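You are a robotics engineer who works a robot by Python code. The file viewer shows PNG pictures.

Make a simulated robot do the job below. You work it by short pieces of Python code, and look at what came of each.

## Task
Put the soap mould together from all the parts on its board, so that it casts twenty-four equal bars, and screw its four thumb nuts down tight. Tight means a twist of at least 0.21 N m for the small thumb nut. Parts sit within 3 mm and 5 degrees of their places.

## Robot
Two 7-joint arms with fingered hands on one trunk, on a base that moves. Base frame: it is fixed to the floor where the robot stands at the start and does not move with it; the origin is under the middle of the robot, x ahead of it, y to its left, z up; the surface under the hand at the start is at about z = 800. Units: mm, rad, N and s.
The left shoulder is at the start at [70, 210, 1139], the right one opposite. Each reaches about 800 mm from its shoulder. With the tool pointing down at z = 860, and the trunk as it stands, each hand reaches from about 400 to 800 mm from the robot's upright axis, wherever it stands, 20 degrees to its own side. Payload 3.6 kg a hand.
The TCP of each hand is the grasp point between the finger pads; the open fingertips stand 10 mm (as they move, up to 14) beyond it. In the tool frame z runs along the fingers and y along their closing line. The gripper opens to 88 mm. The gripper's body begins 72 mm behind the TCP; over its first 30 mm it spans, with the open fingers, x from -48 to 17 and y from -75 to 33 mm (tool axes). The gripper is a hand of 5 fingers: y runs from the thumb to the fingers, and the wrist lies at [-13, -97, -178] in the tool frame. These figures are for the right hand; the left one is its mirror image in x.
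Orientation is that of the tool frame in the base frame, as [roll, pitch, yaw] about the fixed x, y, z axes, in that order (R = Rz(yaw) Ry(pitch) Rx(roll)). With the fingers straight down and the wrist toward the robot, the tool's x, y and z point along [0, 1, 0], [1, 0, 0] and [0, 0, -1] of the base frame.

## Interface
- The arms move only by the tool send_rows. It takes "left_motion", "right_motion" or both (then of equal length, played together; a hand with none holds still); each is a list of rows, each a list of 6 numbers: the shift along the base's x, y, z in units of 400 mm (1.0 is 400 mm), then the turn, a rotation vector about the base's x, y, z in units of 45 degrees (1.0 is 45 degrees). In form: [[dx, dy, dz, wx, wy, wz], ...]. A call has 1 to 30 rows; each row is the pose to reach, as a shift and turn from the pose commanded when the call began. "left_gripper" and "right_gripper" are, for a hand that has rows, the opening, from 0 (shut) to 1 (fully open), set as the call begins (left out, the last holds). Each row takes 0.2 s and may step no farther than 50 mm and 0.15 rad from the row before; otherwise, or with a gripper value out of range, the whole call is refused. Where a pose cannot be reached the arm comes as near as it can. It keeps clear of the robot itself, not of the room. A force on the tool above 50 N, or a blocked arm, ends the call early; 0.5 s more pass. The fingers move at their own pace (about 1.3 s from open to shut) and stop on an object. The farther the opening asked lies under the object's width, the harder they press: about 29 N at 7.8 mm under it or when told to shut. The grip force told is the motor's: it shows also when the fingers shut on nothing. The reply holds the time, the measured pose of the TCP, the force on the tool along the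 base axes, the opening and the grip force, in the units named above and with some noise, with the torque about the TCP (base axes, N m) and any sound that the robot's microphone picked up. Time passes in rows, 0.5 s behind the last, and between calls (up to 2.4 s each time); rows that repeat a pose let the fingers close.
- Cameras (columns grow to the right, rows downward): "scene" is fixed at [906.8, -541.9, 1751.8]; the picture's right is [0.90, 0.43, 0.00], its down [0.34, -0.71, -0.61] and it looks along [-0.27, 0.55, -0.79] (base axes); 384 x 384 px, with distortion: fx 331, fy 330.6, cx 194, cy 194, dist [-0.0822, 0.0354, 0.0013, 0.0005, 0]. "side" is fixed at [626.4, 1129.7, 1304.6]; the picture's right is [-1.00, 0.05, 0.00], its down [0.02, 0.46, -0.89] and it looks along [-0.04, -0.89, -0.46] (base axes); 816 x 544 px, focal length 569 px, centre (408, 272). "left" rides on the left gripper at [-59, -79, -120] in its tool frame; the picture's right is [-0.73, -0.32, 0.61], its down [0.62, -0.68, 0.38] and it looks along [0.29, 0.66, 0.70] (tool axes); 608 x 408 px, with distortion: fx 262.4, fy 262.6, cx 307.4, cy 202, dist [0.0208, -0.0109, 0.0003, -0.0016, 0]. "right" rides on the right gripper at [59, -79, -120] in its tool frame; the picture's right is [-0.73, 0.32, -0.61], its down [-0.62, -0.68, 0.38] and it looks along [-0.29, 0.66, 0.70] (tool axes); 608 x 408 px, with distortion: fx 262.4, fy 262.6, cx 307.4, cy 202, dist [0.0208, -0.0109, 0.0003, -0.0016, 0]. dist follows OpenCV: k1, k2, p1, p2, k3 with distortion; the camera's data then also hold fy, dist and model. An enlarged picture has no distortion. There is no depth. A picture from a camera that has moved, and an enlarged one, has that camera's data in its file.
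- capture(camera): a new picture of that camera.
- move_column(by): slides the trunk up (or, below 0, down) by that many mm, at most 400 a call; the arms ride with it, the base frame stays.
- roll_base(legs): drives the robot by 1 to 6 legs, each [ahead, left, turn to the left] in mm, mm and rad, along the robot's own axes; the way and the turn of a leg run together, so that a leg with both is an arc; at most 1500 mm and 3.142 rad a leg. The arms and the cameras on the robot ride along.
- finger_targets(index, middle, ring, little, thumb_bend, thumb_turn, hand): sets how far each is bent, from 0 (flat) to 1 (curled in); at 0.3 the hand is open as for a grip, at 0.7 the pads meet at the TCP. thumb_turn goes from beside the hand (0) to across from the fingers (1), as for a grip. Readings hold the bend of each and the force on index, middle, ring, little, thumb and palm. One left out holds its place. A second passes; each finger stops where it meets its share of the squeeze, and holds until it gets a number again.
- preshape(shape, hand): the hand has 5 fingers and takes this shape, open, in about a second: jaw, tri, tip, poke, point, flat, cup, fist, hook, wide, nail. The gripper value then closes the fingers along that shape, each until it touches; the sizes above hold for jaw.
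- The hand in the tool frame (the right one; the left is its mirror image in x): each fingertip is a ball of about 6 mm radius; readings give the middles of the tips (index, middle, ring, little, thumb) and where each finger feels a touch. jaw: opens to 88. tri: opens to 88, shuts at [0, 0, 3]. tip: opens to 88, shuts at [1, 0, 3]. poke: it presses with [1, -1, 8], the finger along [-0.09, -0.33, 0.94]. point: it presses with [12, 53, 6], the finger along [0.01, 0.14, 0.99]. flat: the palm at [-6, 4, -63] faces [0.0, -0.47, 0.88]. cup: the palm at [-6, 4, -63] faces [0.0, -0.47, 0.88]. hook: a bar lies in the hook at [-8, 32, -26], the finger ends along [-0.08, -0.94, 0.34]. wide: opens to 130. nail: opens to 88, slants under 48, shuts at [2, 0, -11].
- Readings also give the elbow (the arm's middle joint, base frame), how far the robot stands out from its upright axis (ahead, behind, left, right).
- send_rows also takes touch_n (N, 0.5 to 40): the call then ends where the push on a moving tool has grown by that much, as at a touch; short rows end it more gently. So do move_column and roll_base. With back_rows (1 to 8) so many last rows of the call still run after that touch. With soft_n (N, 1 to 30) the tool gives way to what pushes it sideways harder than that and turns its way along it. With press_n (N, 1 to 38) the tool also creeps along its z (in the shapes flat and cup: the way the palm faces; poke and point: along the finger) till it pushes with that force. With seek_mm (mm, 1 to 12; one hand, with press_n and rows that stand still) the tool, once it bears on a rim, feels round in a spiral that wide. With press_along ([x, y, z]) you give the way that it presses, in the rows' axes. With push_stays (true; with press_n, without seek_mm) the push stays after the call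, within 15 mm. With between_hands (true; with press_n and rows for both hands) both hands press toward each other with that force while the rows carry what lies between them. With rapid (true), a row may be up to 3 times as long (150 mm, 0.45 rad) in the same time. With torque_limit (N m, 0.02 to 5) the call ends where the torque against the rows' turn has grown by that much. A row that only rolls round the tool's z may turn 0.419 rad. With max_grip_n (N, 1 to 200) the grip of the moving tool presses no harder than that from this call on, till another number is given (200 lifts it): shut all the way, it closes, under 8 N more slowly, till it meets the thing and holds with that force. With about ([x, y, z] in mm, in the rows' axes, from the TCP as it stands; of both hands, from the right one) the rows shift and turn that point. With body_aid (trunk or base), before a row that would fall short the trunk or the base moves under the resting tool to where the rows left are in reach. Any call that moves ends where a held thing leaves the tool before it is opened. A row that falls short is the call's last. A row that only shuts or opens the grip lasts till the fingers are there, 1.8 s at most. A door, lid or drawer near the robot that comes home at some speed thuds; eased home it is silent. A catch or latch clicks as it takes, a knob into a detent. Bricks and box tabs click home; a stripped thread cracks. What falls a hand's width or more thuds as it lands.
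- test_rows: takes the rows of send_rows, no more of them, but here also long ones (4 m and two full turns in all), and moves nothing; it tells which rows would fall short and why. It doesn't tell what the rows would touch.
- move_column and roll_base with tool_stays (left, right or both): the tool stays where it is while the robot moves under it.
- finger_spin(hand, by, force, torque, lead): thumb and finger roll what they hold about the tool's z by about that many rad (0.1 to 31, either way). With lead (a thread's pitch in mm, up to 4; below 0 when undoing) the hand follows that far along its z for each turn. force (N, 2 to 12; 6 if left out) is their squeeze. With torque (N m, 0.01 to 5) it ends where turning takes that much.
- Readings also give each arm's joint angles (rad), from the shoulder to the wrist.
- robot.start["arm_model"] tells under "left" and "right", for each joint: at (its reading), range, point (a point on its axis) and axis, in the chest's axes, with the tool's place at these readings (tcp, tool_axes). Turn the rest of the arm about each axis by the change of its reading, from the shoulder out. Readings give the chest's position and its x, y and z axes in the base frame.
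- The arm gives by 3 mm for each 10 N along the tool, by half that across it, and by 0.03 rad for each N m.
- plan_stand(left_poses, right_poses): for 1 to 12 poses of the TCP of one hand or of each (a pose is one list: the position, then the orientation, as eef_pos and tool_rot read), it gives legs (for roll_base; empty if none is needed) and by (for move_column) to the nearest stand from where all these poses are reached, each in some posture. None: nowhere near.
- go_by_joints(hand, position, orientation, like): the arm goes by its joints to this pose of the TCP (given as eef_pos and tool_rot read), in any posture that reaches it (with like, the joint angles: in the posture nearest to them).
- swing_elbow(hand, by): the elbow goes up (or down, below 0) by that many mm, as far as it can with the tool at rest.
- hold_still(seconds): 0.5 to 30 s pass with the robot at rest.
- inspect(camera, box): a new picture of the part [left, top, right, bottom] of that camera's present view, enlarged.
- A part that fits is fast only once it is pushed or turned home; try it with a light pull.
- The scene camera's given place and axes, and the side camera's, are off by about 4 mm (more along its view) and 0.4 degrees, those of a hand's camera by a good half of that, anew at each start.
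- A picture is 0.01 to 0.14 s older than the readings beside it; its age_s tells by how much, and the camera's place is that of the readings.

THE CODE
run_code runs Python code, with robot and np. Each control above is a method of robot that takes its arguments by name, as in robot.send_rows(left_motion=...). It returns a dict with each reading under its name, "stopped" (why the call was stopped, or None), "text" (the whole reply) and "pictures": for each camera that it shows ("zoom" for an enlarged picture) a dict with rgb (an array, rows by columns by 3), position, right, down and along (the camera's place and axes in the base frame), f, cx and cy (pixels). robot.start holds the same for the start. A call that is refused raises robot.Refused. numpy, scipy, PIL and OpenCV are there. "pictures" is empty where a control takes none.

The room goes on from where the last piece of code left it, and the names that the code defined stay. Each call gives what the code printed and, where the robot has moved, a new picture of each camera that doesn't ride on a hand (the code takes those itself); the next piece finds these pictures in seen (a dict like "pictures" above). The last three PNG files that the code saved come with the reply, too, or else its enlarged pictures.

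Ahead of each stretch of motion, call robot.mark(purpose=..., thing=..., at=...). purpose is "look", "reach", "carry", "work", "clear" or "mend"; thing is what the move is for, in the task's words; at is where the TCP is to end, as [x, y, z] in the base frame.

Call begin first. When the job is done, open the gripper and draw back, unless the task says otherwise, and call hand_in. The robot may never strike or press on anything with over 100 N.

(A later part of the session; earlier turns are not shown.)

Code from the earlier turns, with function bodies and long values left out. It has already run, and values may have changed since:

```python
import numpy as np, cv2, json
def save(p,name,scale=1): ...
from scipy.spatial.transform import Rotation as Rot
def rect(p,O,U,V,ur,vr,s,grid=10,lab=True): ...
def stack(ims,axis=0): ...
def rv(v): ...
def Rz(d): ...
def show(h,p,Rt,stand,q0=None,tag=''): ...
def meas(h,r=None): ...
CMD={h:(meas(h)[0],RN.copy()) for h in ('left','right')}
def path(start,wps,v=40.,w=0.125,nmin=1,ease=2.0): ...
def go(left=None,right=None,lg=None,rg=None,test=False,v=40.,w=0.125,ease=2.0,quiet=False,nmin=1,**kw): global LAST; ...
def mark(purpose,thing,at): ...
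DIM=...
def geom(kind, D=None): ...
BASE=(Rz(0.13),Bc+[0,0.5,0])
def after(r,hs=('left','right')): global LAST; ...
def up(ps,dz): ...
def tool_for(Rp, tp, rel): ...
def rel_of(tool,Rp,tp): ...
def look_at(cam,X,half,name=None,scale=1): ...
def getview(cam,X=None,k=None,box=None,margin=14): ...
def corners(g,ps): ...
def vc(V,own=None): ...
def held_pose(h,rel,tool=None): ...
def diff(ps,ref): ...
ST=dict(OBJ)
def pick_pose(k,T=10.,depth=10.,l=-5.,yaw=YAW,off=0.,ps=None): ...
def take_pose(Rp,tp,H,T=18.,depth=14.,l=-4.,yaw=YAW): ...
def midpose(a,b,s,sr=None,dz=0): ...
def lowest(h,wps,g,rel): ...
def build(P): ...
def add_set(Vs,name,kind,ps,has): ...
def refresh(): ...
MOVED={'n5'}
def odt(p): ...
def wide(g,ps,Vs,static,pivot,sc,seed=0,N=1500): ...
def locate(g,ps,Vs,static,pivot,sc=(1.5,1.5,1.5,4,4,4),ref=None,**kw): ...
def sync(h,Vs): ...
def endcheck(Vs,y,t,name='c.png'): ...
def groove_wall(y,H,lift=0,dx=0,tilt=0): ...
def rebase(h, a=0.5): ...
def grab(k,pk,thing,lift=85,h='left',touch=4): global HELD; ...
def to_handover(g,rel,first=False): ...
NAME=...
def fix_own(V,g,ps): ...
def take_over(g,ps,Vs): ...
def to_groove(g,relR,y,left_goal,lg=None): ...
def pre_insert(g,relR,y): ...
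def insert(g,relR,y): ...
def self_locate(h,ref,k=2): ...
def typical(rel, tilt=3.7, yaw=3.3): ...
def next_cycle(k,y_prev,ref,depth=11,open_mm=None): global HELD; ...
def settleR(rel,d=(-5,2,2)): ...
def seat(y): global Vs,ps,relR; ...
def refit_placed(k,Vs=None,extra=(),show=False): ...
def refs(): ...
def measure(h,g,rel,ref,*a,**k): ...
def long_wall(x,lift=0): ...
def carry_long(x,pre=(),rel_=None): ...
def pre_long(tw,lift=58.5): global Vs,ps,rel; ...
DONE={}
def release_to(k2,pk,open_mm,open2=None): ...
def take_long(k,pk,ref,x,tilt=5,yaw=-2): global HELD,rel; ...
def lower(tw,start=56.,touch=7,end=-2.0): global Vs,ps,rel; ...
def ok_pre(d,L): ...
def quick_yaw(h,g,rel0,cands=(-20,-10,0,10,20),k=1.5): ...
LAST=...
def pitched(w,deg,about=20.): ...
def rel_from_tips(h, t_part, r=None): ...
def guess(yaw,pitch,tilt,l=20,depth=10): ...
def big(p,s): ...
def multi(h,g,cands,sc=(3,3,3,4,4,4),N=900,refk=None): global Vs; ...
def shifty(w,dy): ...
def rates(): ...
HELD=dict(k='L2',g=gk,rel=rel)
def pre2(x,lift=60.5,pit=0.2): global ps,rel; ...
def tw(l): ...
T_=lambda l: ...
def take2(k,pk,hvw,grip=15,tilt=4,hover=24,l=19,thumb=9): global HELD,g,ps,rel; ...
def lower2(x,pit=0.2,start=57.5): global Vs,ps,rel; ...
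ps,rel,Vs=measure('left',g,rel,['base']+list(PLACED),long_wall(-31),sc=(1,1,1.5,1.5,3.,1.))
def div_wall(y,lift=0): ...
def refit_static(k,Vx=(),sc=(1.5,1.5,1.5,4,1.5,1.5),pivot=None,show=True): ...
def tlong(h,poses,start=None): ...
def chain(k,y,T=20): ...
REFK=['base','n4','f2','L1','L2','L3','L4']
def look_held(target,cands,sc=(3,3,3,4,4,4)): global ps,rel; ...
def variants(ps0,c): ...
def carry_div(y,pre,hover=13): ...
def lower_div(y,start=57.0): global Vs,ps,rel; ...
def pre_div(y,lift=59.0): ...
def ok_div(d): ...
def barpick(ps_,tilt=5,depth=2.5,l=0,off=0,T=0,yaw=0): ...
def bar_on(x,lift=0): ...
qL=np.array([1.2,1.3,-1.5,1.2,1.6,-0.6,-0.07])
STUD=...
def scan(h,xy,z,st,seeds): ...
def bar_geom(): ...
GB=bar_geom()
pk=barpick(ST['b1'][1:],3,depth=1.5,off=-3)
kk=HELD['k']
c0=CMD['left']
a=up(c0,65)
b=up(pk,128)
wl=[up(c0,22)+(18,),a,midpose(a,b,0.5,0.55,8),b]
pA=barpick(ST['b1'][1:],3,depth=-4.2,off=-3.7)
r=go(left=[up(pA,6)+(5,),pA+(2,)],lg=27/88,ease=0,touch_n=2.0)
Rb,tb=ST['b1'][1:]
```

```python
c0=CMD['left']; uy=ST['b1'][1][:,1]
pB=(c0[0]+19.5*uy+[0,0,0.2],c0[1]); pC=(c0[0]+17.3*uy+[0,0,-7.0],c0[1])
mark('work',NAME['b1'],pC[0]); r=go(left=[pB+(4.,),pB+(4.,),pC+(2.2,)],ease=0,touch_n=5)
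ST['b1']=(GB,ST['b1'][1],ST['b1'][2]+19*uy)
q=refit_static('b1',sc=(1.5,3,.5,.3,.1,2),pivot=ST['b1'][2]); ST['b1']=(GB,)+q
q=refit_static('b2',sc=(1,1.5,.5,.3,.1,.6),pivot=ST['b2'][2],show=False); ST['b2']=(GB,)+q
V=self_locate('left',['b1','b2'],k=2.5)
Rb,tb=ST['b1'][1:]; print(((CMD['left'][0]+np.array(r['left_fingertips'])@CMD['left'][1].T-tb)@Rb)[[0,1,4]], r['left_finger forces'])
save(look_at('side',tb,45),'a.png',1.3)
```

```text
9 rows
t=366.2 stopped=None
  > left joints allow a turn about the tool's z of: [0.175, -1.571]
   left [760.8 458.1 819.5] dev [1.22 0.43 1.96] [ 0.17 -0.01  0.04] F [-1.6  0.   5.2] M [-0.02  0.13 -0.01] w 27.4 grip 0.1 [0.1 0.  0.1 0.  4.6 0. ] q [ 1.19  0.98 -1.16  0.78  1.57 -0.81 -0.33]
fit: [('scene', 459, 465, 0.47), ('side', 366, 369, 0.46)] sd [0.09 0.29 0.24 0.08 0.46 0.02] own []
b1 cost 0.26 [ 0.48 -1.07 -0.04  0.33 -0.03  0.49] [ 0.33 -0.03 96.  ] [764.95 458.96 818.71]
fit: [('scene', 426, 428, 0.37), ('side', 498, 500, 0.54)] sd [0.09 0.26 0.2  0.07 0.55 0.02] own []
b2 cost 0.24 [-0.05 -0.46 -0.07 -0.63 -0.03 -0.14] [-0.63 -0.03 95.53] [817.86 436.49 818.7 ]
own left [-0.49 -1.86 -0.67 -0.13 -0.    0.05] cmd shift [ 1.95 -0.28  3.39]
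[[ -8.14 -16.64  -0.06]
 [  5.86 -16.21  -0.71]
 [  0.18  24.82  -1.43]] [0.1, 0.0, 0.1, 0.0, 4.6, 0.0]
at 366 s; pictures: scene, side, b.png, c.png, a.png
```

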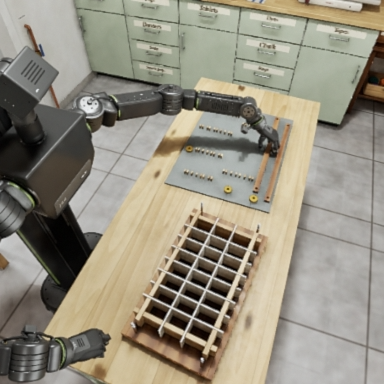

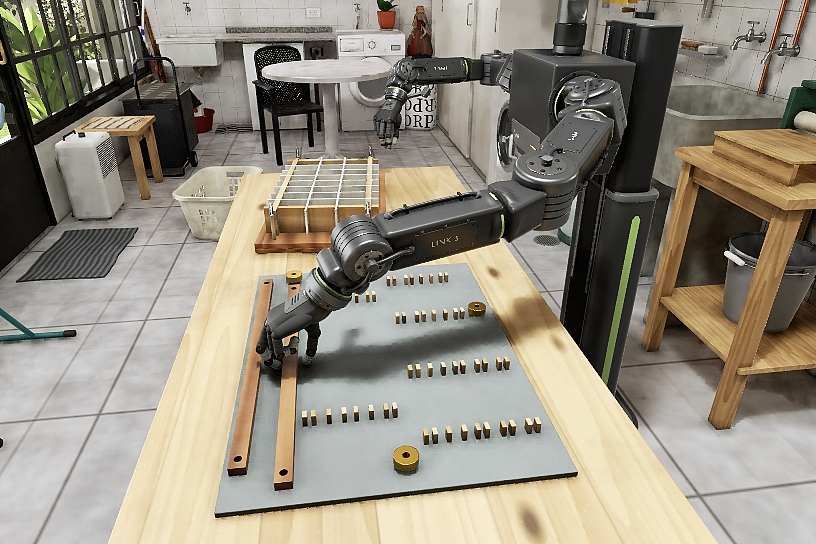

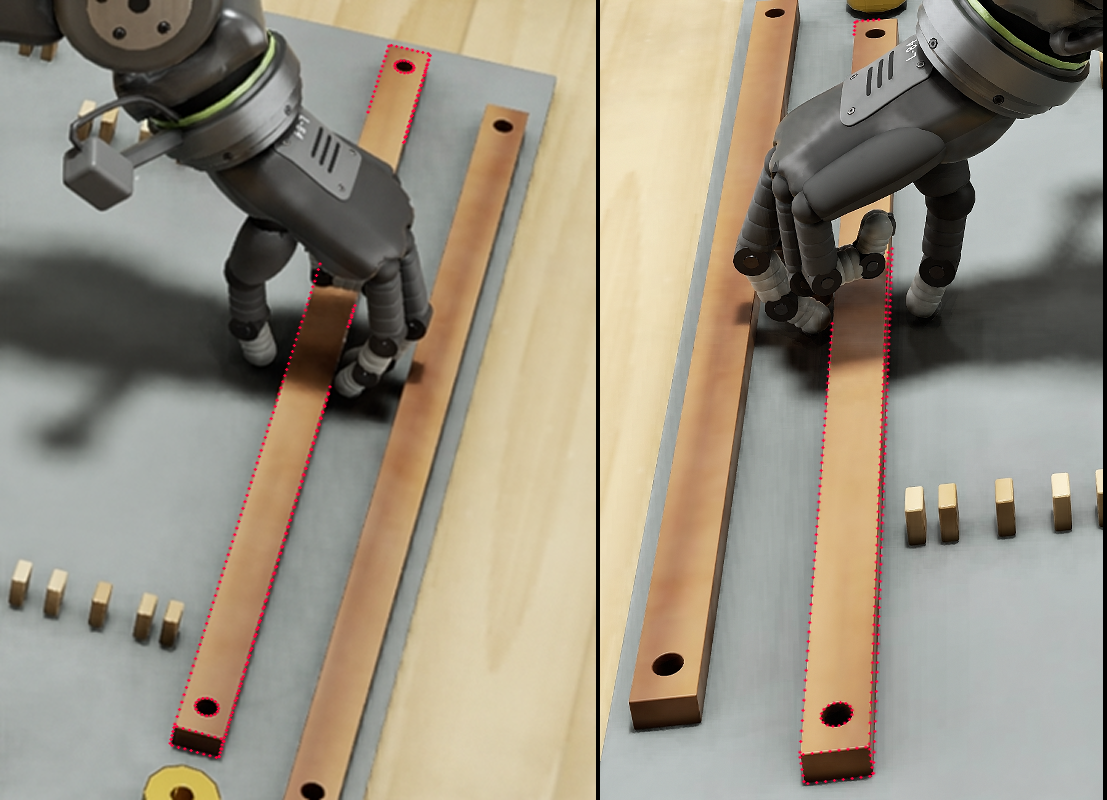

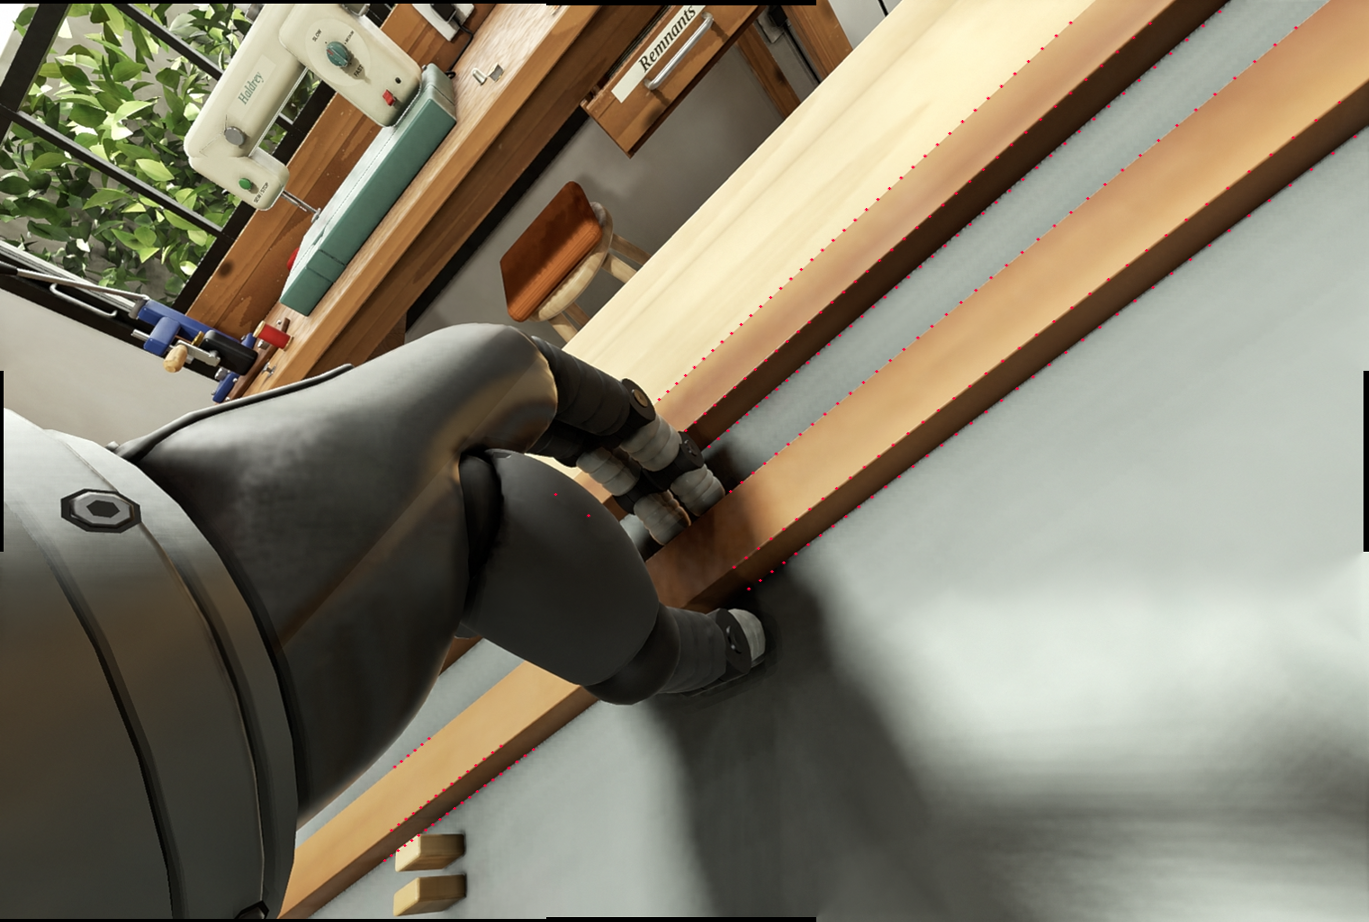

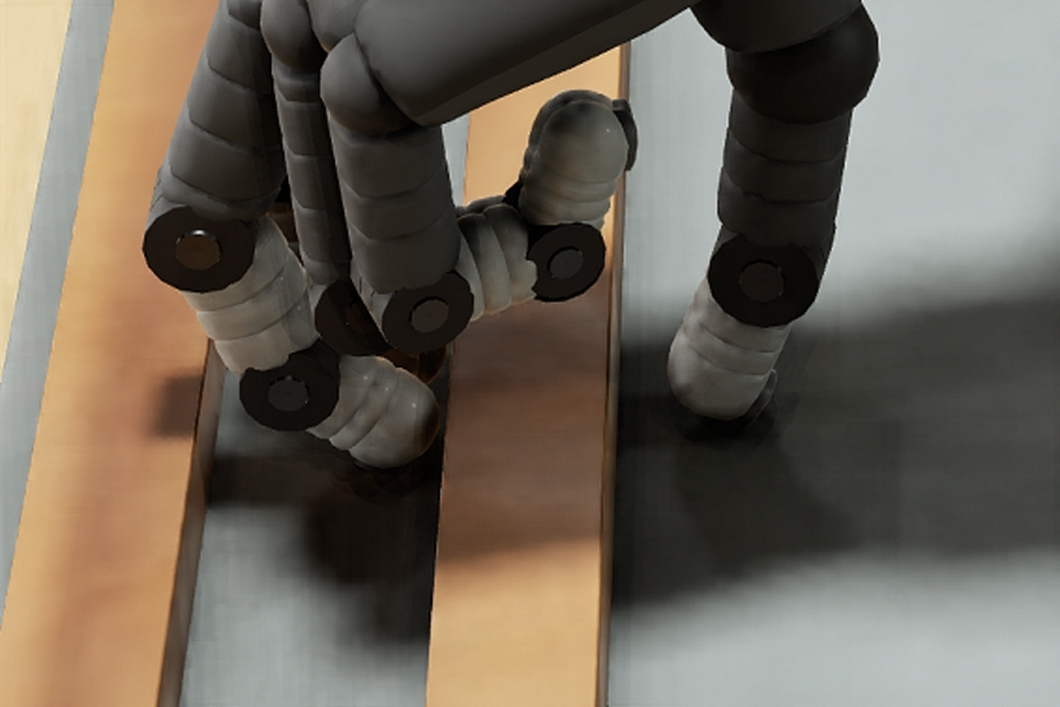

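```python
Rb,tb=ST['b1'][1:]; p=look_at('side',tb,45); Rb=Rz(96.0)
ims=[rect(p,tb+Rb@[l,0,0],Rb[:,1],[0,0,1],(-42,40),(-18,30),11,grid=5) for l in (0,6.5)]
for im in ims:
    for z in (0,-11.6): cv2.line(im,(0,int((30-z)*11)),(im.shape[1],int((30-z)*11)),(0,255,0),1)
save(stack(ims,0),'a.png')
print(meas('left')[0],CMD['left'][0],LAST['left_fingertips'],LAST.get('left_touch'))
p=look_at('left',tb+Rb@[0,20,-4],25); save(p,'b.png',1.6)
```

```text
[760.8 458.1 819.5] [761.53 457.39 820.93] [[-6.9, 20.1, 3.2], [7.1, 19.6, 3.9], [21.3, -5.8, -48.0], [31.4, -6.0, -52.7], [1.3, -21.4, 2.6]] [None, None, None, None, [-1.0, -23.7, 10.5]]
at 366 s; pictures: a.png, b.png
```

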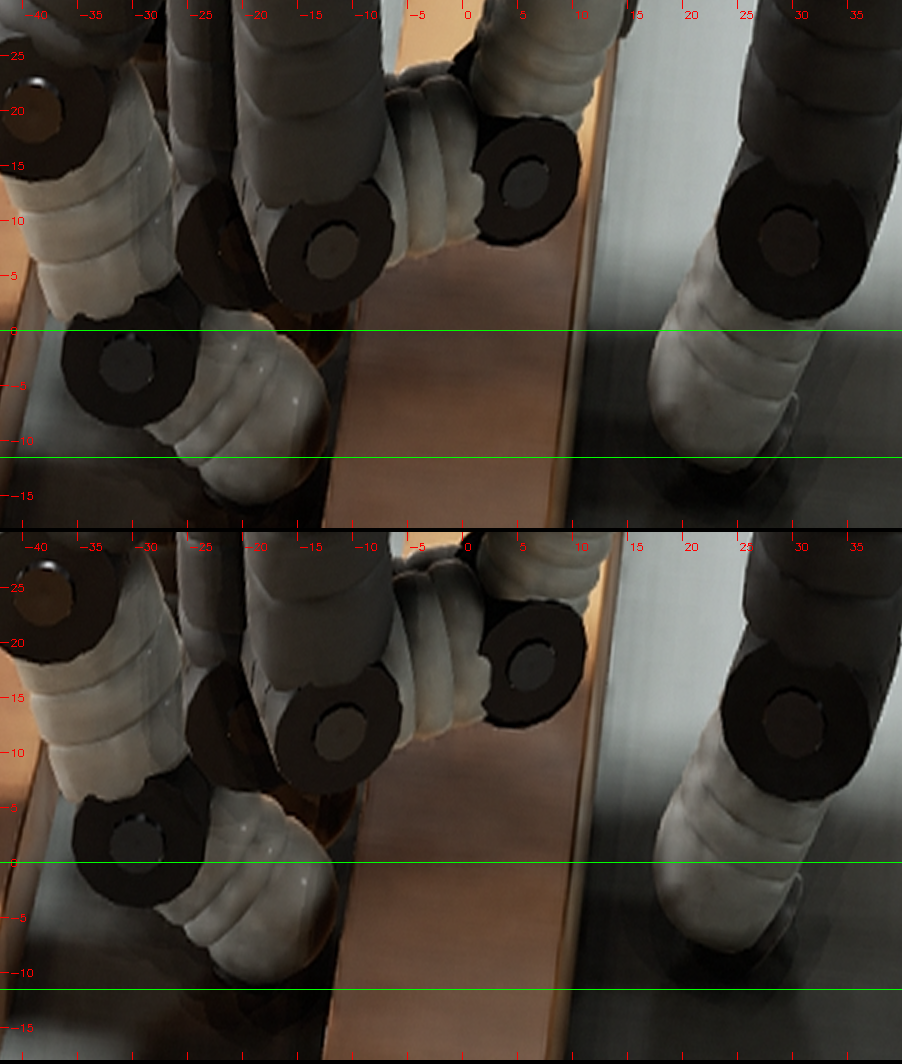

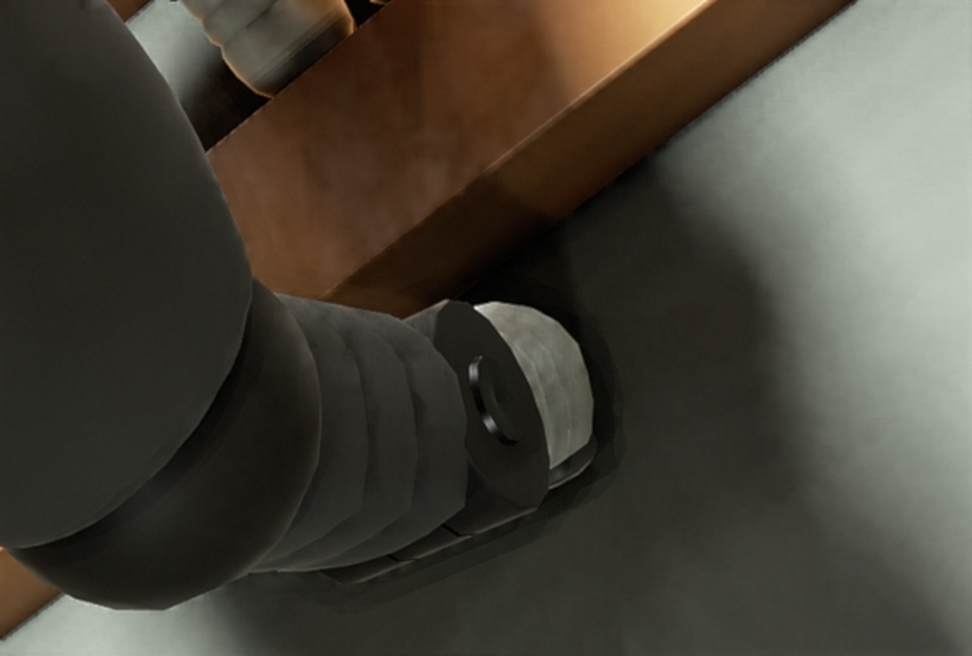

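```python
c0=CMD['left']; th=c0[0]+c0[1]@[0,-23,10]; Rr=rv(np.radians(3.2)*Rb[:,0])
pD=(th+Rr@(c0[0]-th)-2.5*Rb[:,1]+[0,0,0.9],Rr@c0[1]); print(c0[0],pD[0],pD[1][:,2])
mark('reach',NAME['b1'],pD[0]); r=go(left=[pD],v=2,w=0.03,ease=0)
r=go(left=[CMD['left']],lg=0,max_grip_n=15); print(r['left_fingertips'],r.get('left_touch'))
q=refit_static('b1',sc=(1.5,2,.5,2,.1,2),pivot=ST['b1'][2],show=False); ST['b1']=(GB,)+q
Rb,tb=q; print(((meas('left')[0]+np.array(r['left_fingertips'])@meas('left')[1].T-tb)@Rb)[[0,1,4]])
p=look_at('side',tb,45); ims=[rect(p,tb+Rb@[l,0,0],Rb[:,1],[0,0,1],(-42,40),(-18,30),11,grid=5) for l in (0,6.5)]
for im in ims:
    for z in (0,-11.6): cv2.line(im,(0,int((30-z)*11)),(im.shape[1],int((30-z)*11)),(0,255,0),1)
save(stack(ims,0),'a.png')
```

```text
[761.53 457.39 820.93] [764.59 457.72 820.55] [-0.01  0.   -1.  ]
2 rows
t=367.3 stopped=None
  > left joints allow a turn about the tool's z of: [0.175, -1.396]
   left [764.4 457.7 817. ] dev [-0.19 -0.02 -3.55] [-0.18 -0.63 -0.15] F [-0.1 -0.3  3.1] M [ 0.05 -0.04 -0.01] w 28.5 grip 0.1 [0.4 2.2 0.  0.2 0.  0. ] q [ 1.23  0.92 -1.17  0.66  1.57 -0.87 -0.38]
2 rows
t=368.4 stopped=None
  > left joints allow a turn about the tool's z of: [0.175, -1.396]
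   left [764.9 457.6 817.4] dev [ 0.31 -0.12 -3.15] [-0.17 -0.74 -0.03] F [0.3 0.6 2. ] M [-0.01 -0.03  0.01] w 17.6 grip 15.0 [3.6 0.6 0.1 0.  1.5 0. ] q [ 1.23  0.92 -1.17  0.66  1.57 -0.87 -0.38]
[[-8.7, 12.9, 3.2], [7.1, 14.1, 2.8], [21.3, -5.8, -48.0], [31.4, -6.0, -52.7], [-0.4, -17.4, 2.3]] [[-6.4, 12.8, 9.7], [7.1, 8.3, 2.4], None, None, [0.6, -12.0, 1.9]]
fit: [('scene', 455, 459, 0.51), ('side', 350, 351, 0.43)] sd [0.09 0.32 0.28 0.11 0.46 0.03] own []
b1 cost 0.26 [ 0.11  0.56 -0.03  0.11 -0.02  0.08] [ 0.44 -0.05 96.08] [764.38 459.01 818.69]
[[-10.22 -13.26  -4.39]
 [  5.57 -14.53  -3.98]
 [ -1.77  17.01  -3.71]]
at 368 s; pictures: scene, side, a.png
```

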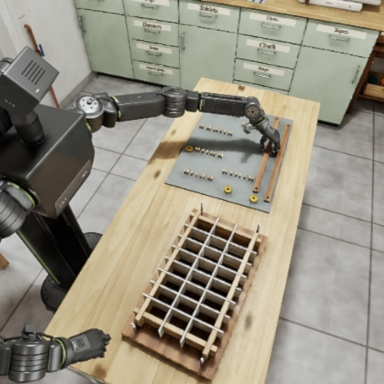

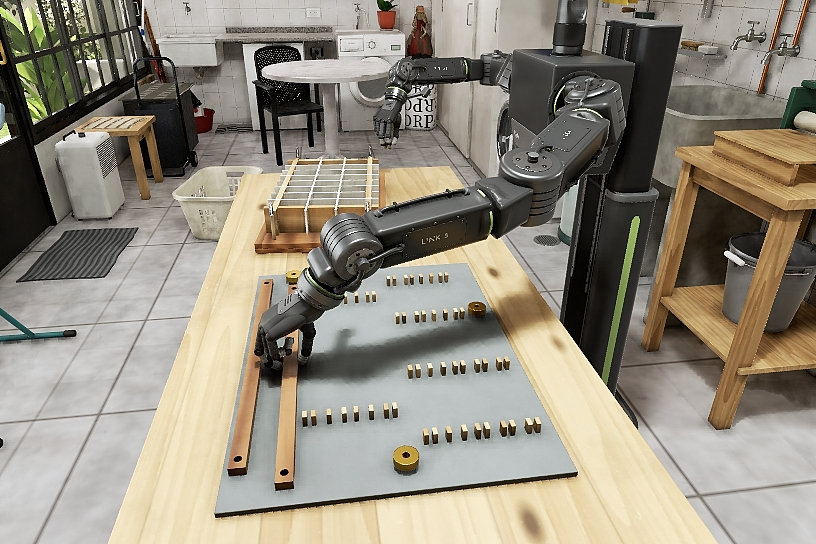

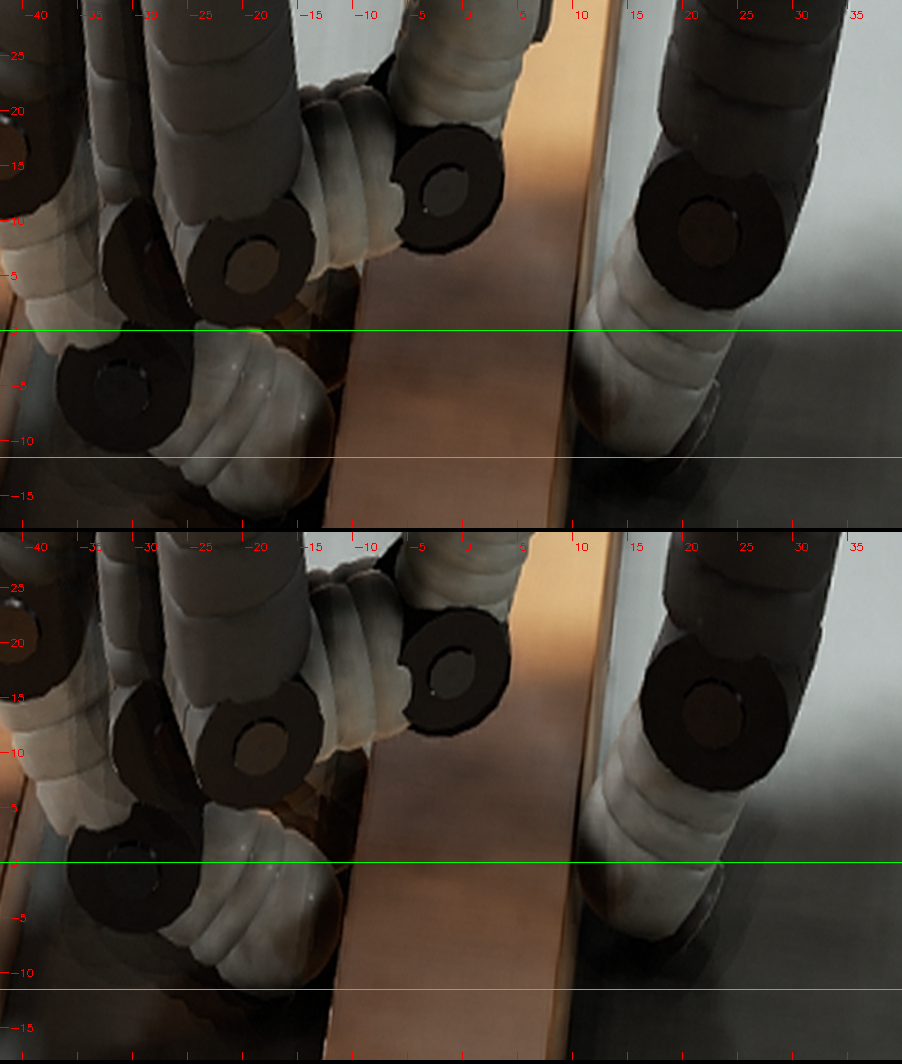

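```python
r=go(left=[up(CMD['left'],0.7)],v=0.35,ease=0); print(r['left_fingertips'],r.get('left_touch'))
```

```text
3 rows
t=369.2 stopped=None
  > left joints allow a turn about the tool's z of: [0.175, -1.396]
   left [764.4 458.  816.8] dev [-0.19  0.28 -4.45] [-0.18 -0.63 -0.03] F [ 0.7 -0.2  1.7] M [ 0.   -0.03  0.05] w 15.7 grip 14.9 [ 8.1  6.9  0.   0.  14.6  0. ] q [ 1.23  0.92 -1.17  0.66  1.57 -0.88 -0.38]
[[-6.3, 11.7, 2.8], [7.7, 11.6, 2.9], [21.7, -6.4, -52.3], [30.6, -6.1, -56.8], [-0.6, -14.8, 2.1]] [[-7.3, 10.2, 4.3], [7.0, 9.2, 2.6], None, None, [-0.8, -10.7, 2.3]]
at 369 s; pictures: scene, side
```

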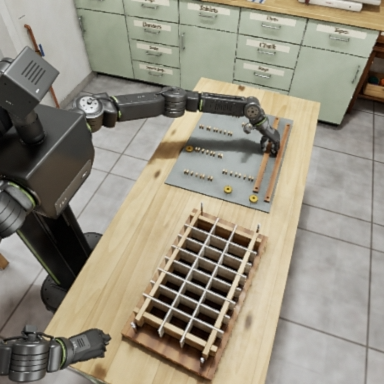

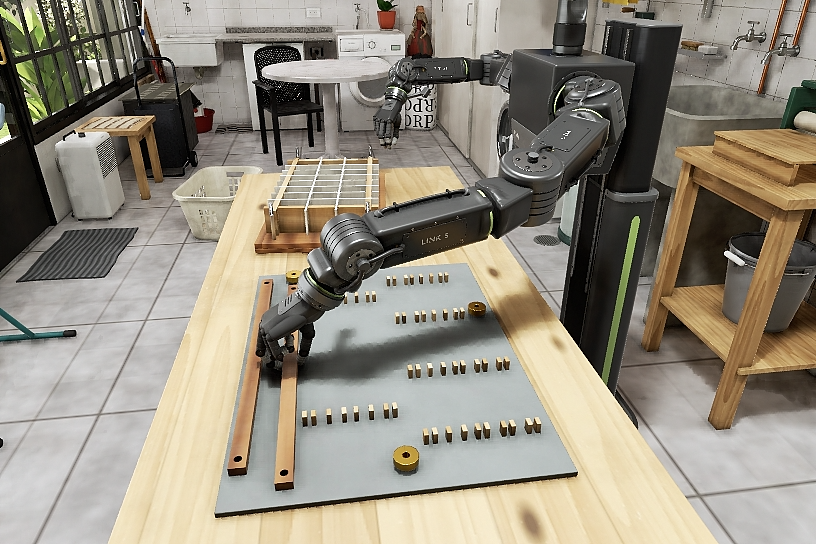

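```python
CMD['left']=(meas('left')[0],CMD['left'][1])
q=refit_static('b1',sc=(1,1,.5,2,.1,1),pivot=ST['b1'][2],show=False)
gk=ST.pop('b1')[0]; rel=rel_of(CMD['left'],*q); HELD=dict(k='b1',g=gk,rel=rel); g=gk
mark('carry',NAME['b1'],up(CMD['left'],32)[0]); r=go(left=[up(CMD['left'],32)],v=8,ease=1.5); print(r['left_fingertips'],r.get('left_touch'))
REFK0=REFK; REFK=['b2']
d=look_held(q,variants(held_pose('left',rel),meas('left')[0]),sc=(2,2,2,4,3,3)); _=rates(); REFK=REFK0
```

```text
fit: [('scene', 453, 455, 0.5), ('side', 353, 353, 0.49)] sd [0.09 0.31 0.27 0.1  0.46 0.03] own []
b1 cost 0.27 [ 0.42 -0.44  0.01 -0.1   0.    0.07] [ 0.35 -0.05 96.15] [764.78 459.48 818.7 ]
6 rows
t=370.8 stopped=None
  > left joints allow a turn about the tool's z of: [0.175, -1.396]
   left [765.3 459.2 848.2] dev [ 0.9  1.2 -0.6] [-0.18 -0.57 -0.15] F [-0.3 -0.3 -0.7] M [-0.02  0.01  0.04] w 15.6 grip 14.8 [ 6.8  6.8  0.   0.  13.5  0.1] q [ 1.28  0.95 -1.17  0.71  1.53 -0.94 -0.33]
[[-7.2, 12.0, 2.7], [7.7, 11.6, 2.9], [21.2, -4.9, -54.7], [30.9, -4.9, -58.7], [-0.6, -14.8, 2.1]] [[-7.4, 9.0, 2.5], [7.0, 8.4, 3.2], None, None, [0.5, -11.3, 1.9]]
costs [np.float64(0.19)]
fit: [('left', 243, 244, 0.19), ('scene', 450, 454, 0.33), ('side', 341, 342, 0.52)] sd [0.08 0.33 0.2  0.09 0.35 0.02] own [array([-0.11,  0.19, -0.97,  0.04, -0.  ,  0.01])]
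in-hand change [-1.18  0.13 -1.25  0.18 -0.06 -0.14] to target [-0.17 -0.05 30.86 -0.39  0.18 -0.31] lowest 837.0
tips in part [[-7.4, -12.2, -4.1], [7.5, -11.9, -4.3], [-0.7, 14.6, -3.4]]
left 0.01 [-0.12 -0.11 -0.02 -0.55 -0.58  0.36]
scene 0.34 [-0.03 -0.01  0.01  1.03 -0.07 -0.01]
side 0.09 [-0.26 -0.03  0.05  0.17  0.09 -0.  ]
at 371 s; pictures: scene, side, a.png, b.png
```

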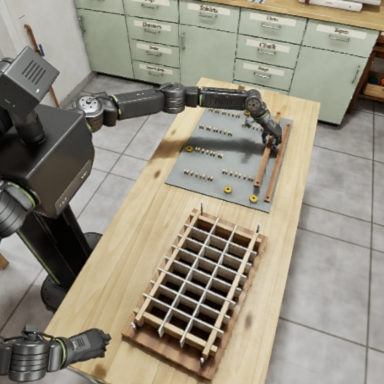

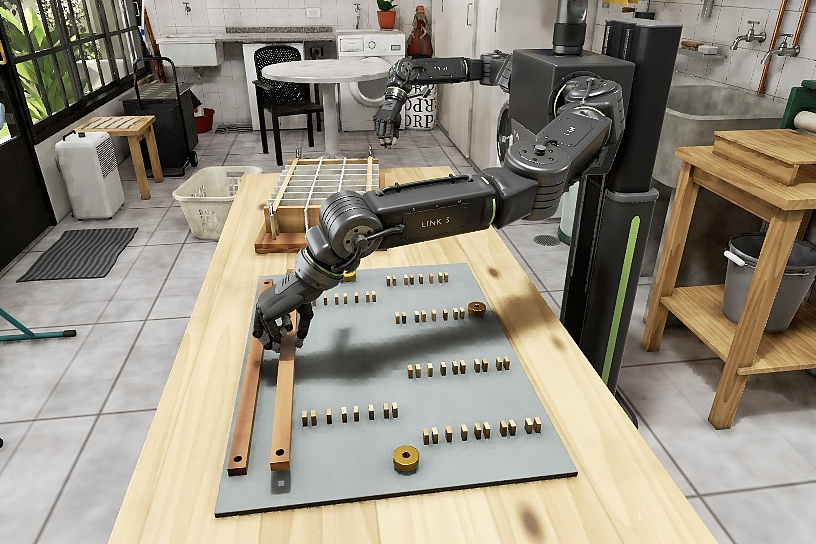

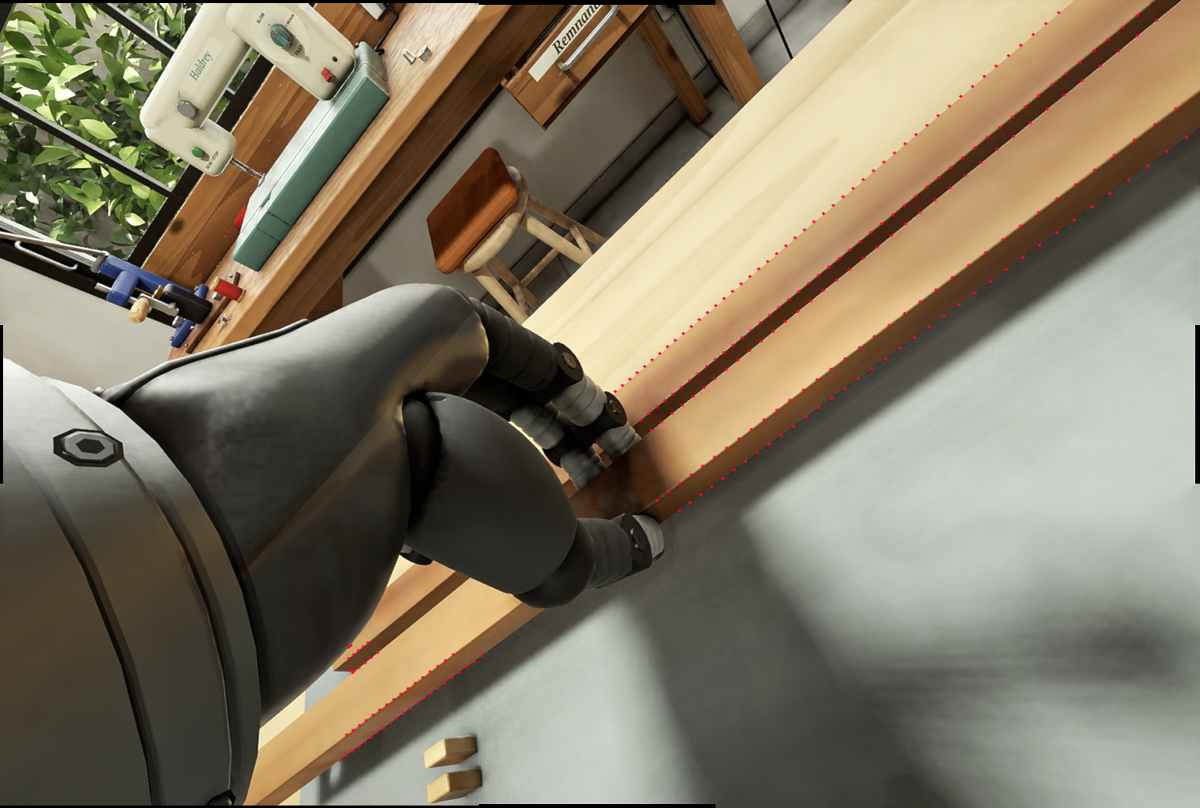

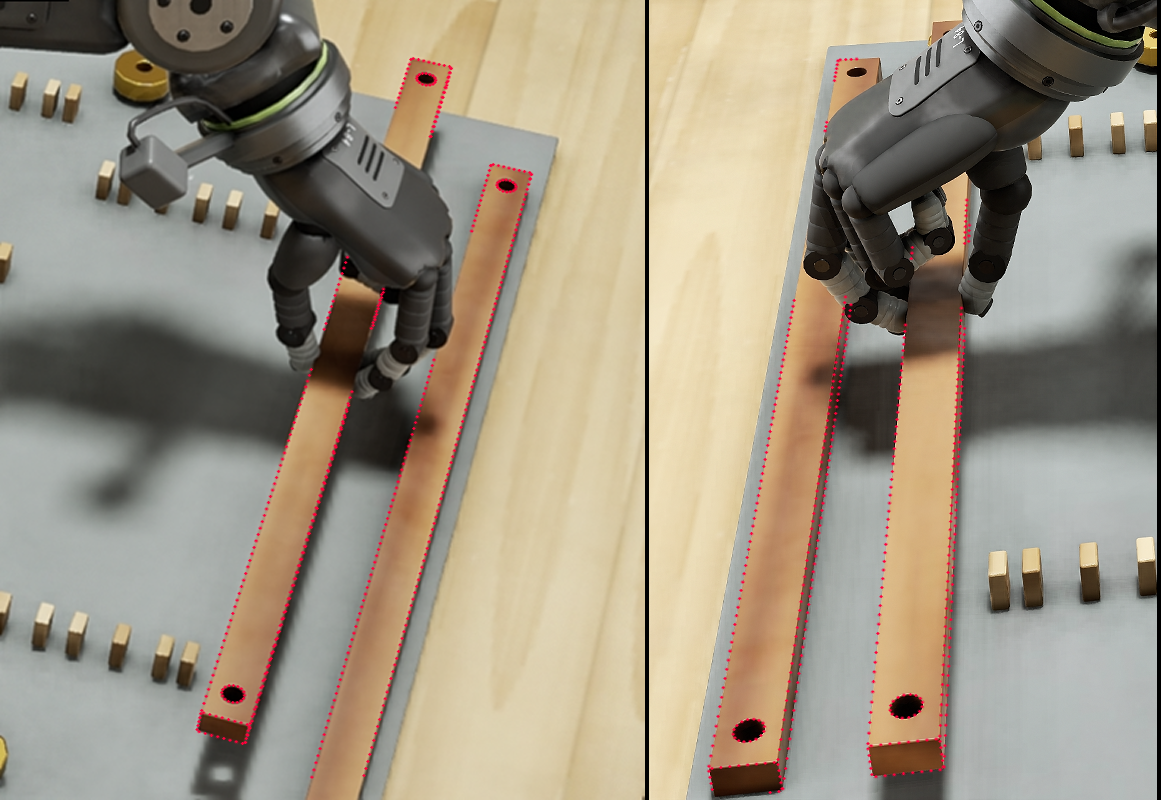

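```python
rowsI=[]
for cam in ('scene','side'):
    ims=[]
    for k,xy in STUD.items():
        X=np.r_[xy,890]; p=look_at(cam,X,32 if cam=='side' else 40); dvec=(X-p['position']); u=np.r_[-dvec[1],dvec[0],0]; u/=-np.linalg.norm(u)
        im=rect(p,np.r_[xy,0],u,[0,0,1],(-12,12),(872,912),15,grid=4)
        for uu in (-4,4): cv2.line(im,(int((uu+12)*15),0),(int((uu+12)*15),60),(0,255,0),1); cv2.line(im,(int((uu+12)*15),330),(int((uu+12)*15),360),(0,255,0),1)
        ims.append(im); print(cam,k,u,np.degrees(np.arcsin(-dvec[2]/np.linalg.norm(dvec))))
    rowsI.append(stack(ims,1))
save(stack(rowsI,0),'a.png')
```

```text
scene S1 [ 0.92  0.39 -0.  ] 53.35741258490418
scene S2 [ 1.    0.09 -0.  ] 55.4184684648112
scene S3 [ 0.56  0.83 -0.  ] 70.94657612971642
scene S4 [ 0.95  0.3  -0.  ] 78.5185219699453
side S1 [-1.   -0.03 -0.  ] 20.835638611554845
side S2 [-0.98 -0.2  -0.  ] 20.451487899170356
side S3 [-1.   -0.02 -0.  ] 15.314148459625654
side S4 [-0.99 -0.15 -0.  ] 15.159788165755682
at 371 s; pictures: a.png
```

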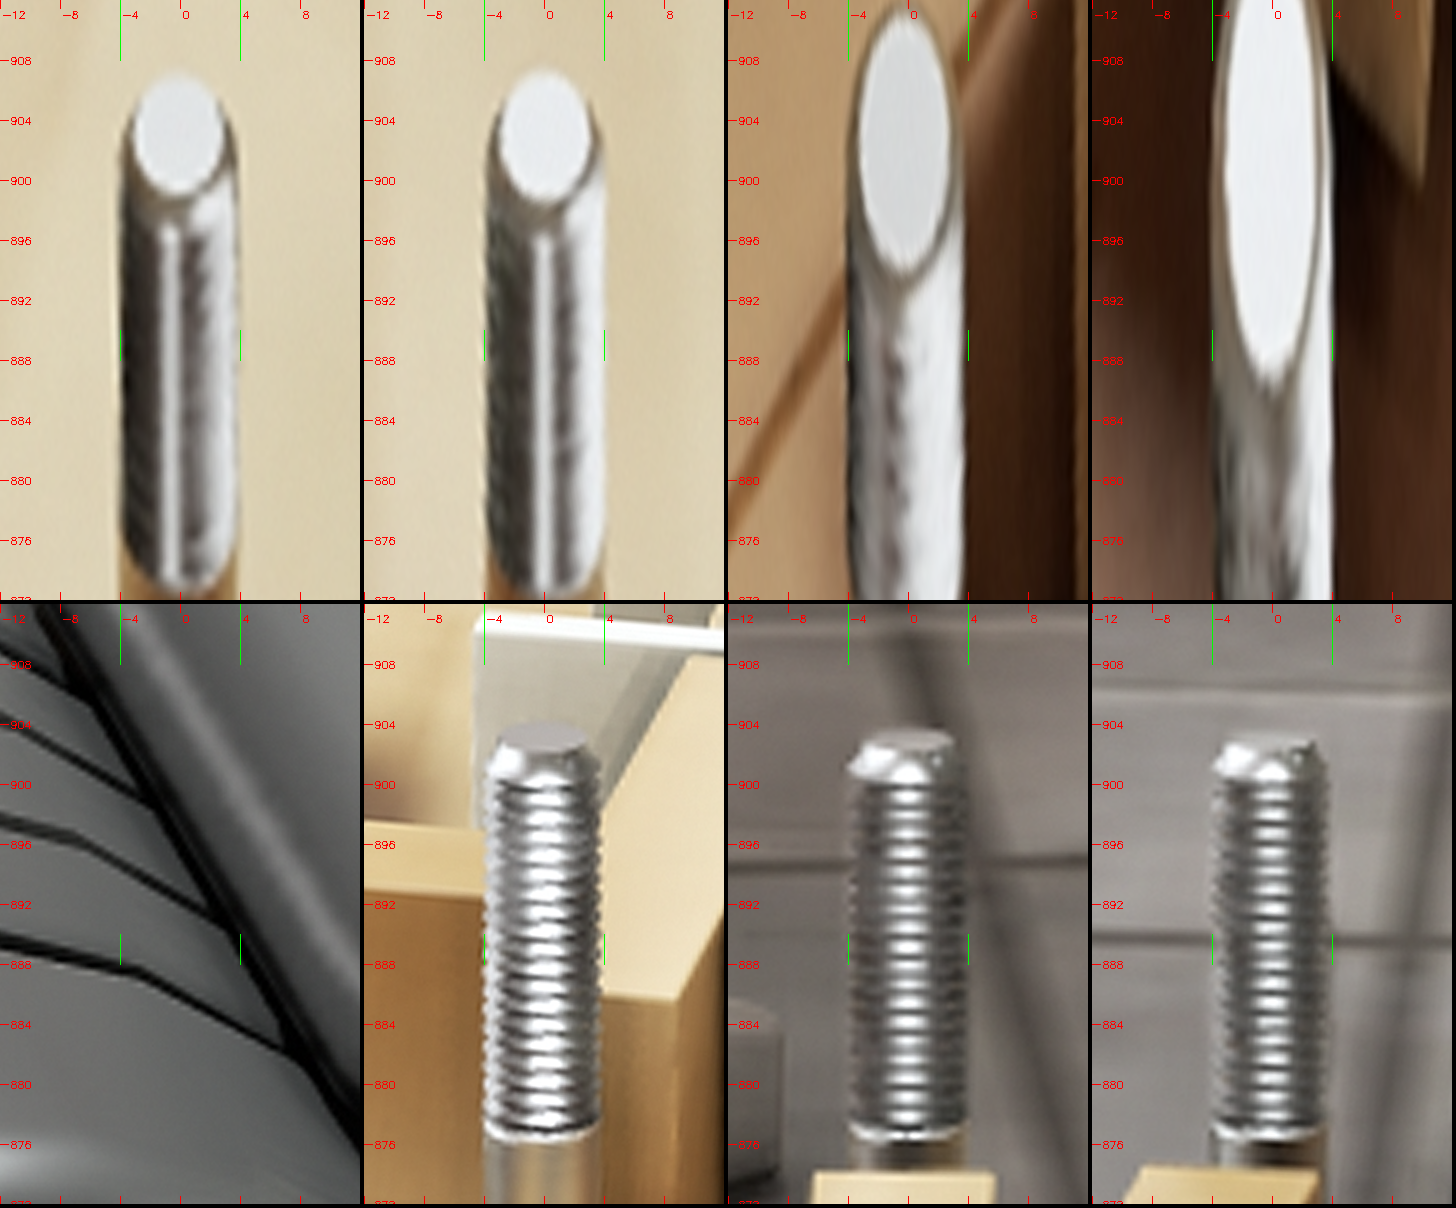

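```python
c0=CMD['left']; hv=tool_for(*bar_on(97,36),rel); c1=(c0[0]+[4,-45,78],c0[1]); top=up(hv,22)
wl=[c1+(26,),midpose(c1,top,0.2,0.2,20),midpose(c1,top,0.92,0.97,2),hv+(14,)]
for p_ in path(c0,wl,v=34): C=corners(g,held_pose('left',rel,p_)); print(C[1].round(0),end=' ')
r=go(left=wl,v=34,test=True)
assert 'every row' in r['text']
mark('carry',NAME['b1'],hv[0]); r=go(left=wl,v=34); print(np.array(r['left_fingertips'])[[0,1,4]].tolist())
def holes(ps_,x):
    out=[]
    for s in (-212,212):
        hb=ps_[1]+ps_[0]@[s,0,-12]; out.append(np.r_[(hb-BASE[1])@BASE[0][:,:2]-[x,s],hb[2]-903.1])
    return np.array(out)
d=look_held(bar_on(97),variants(held_pose('left',rel),meas('left')[0]),sc=(2,2,2,4,3,3)); print(holes(ps,97)); _=rates()
```

```text
[798. 232. 844.] [799. 223. 860.] [800. 211. 881.] [801. 197. 902.] [804. 176. 917.] [807. 146. 925.] [810. 114. 932.] [814.  83. 938.] [817.  50. 940.] [820.  17. 940.] [824. -15. 940.] [827. -48. 940.] [831. -81. 939.] [ 834. -113.  939.] [ 837. -146.  939.] [ 841. -179.  939.] [ 844. -211.  938.] [ 848. -244.  938.] [ 851. -277.  938.] [ 854. -309.  938.] [ 858. -338.  936.] [ 860. -356.  932.] [ 861. -368.  927.] [ 863. -381.  921.] [ 864. -389.  917.] [ 864. -392.  915.] 26 rows; every row is in reach
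left fingertips at the last pose, as now bent (base frame): [[865.0, -175.0, 924.0], [865.0, -159.0, 924.0], [849.0, -146.0, 982.0], [848.0, -136.0, 986.0], [838.0, -167.0, 925.0]]
26 rows
t=377.5 stopped=None
  > left joints allow a turn about the tool's z of: [0.873, -0.349]
   left [ 852.3 -165.8  926.8] dev [-1.11  0.95  0.24] [-0.13 -0.02  0.15] F [-0.6 -1.1 -1.2] M [0.   0.   0.02] w 15.1 grip 14.3 [ 6.2  7.   0.1  0.  13.3  0. ] q [ 1.63 -0.12 -1.58  0.81  1.12 -1.18  0.93]
[[-7.0, 11.9, 2.8], [7.7, 11.6, 2.9], [1.1, -14.5, 2.1]]
costs [np.float64(0.25)]
fit: [('left', 229, 239, 0.24), ('scene', 497, 501, 0.54), ('side', 362, 366, 0.17)] sd [0.07 0.2  0.16 0.05 0.4  0.03] own [array([ 0.91,  0.1 , -0.31,  0.08,  0.1 , -0.  ])]
in-hand change [ 0.88 -0.57  0.72  1.92 -1.29 -0.48] to target [ 0.84  1.03 36.48  1.9  -1.06 -0.42] lowest 911.2
tips in part [[-7.1, -11.6, -3.2], [7.6, -11.2, -3.6], [0.8, 14.9, -3.5]]
[[-3.04  1.1   8.72]
 [ 0.18  1.02 16.5 ]]
left 0.08 [-0.27 -0.37 -0.21 -2.06 -1.29  0.79]
scene 0.36 [-0.    0.11 -0.   -0.81  0.03  0.02]
side 0.22 [ 0.04 -0.22 -0.31 -0.16 -0.08  0.05]
at 377 s; pictures: scene, side, a.png, b.png
```

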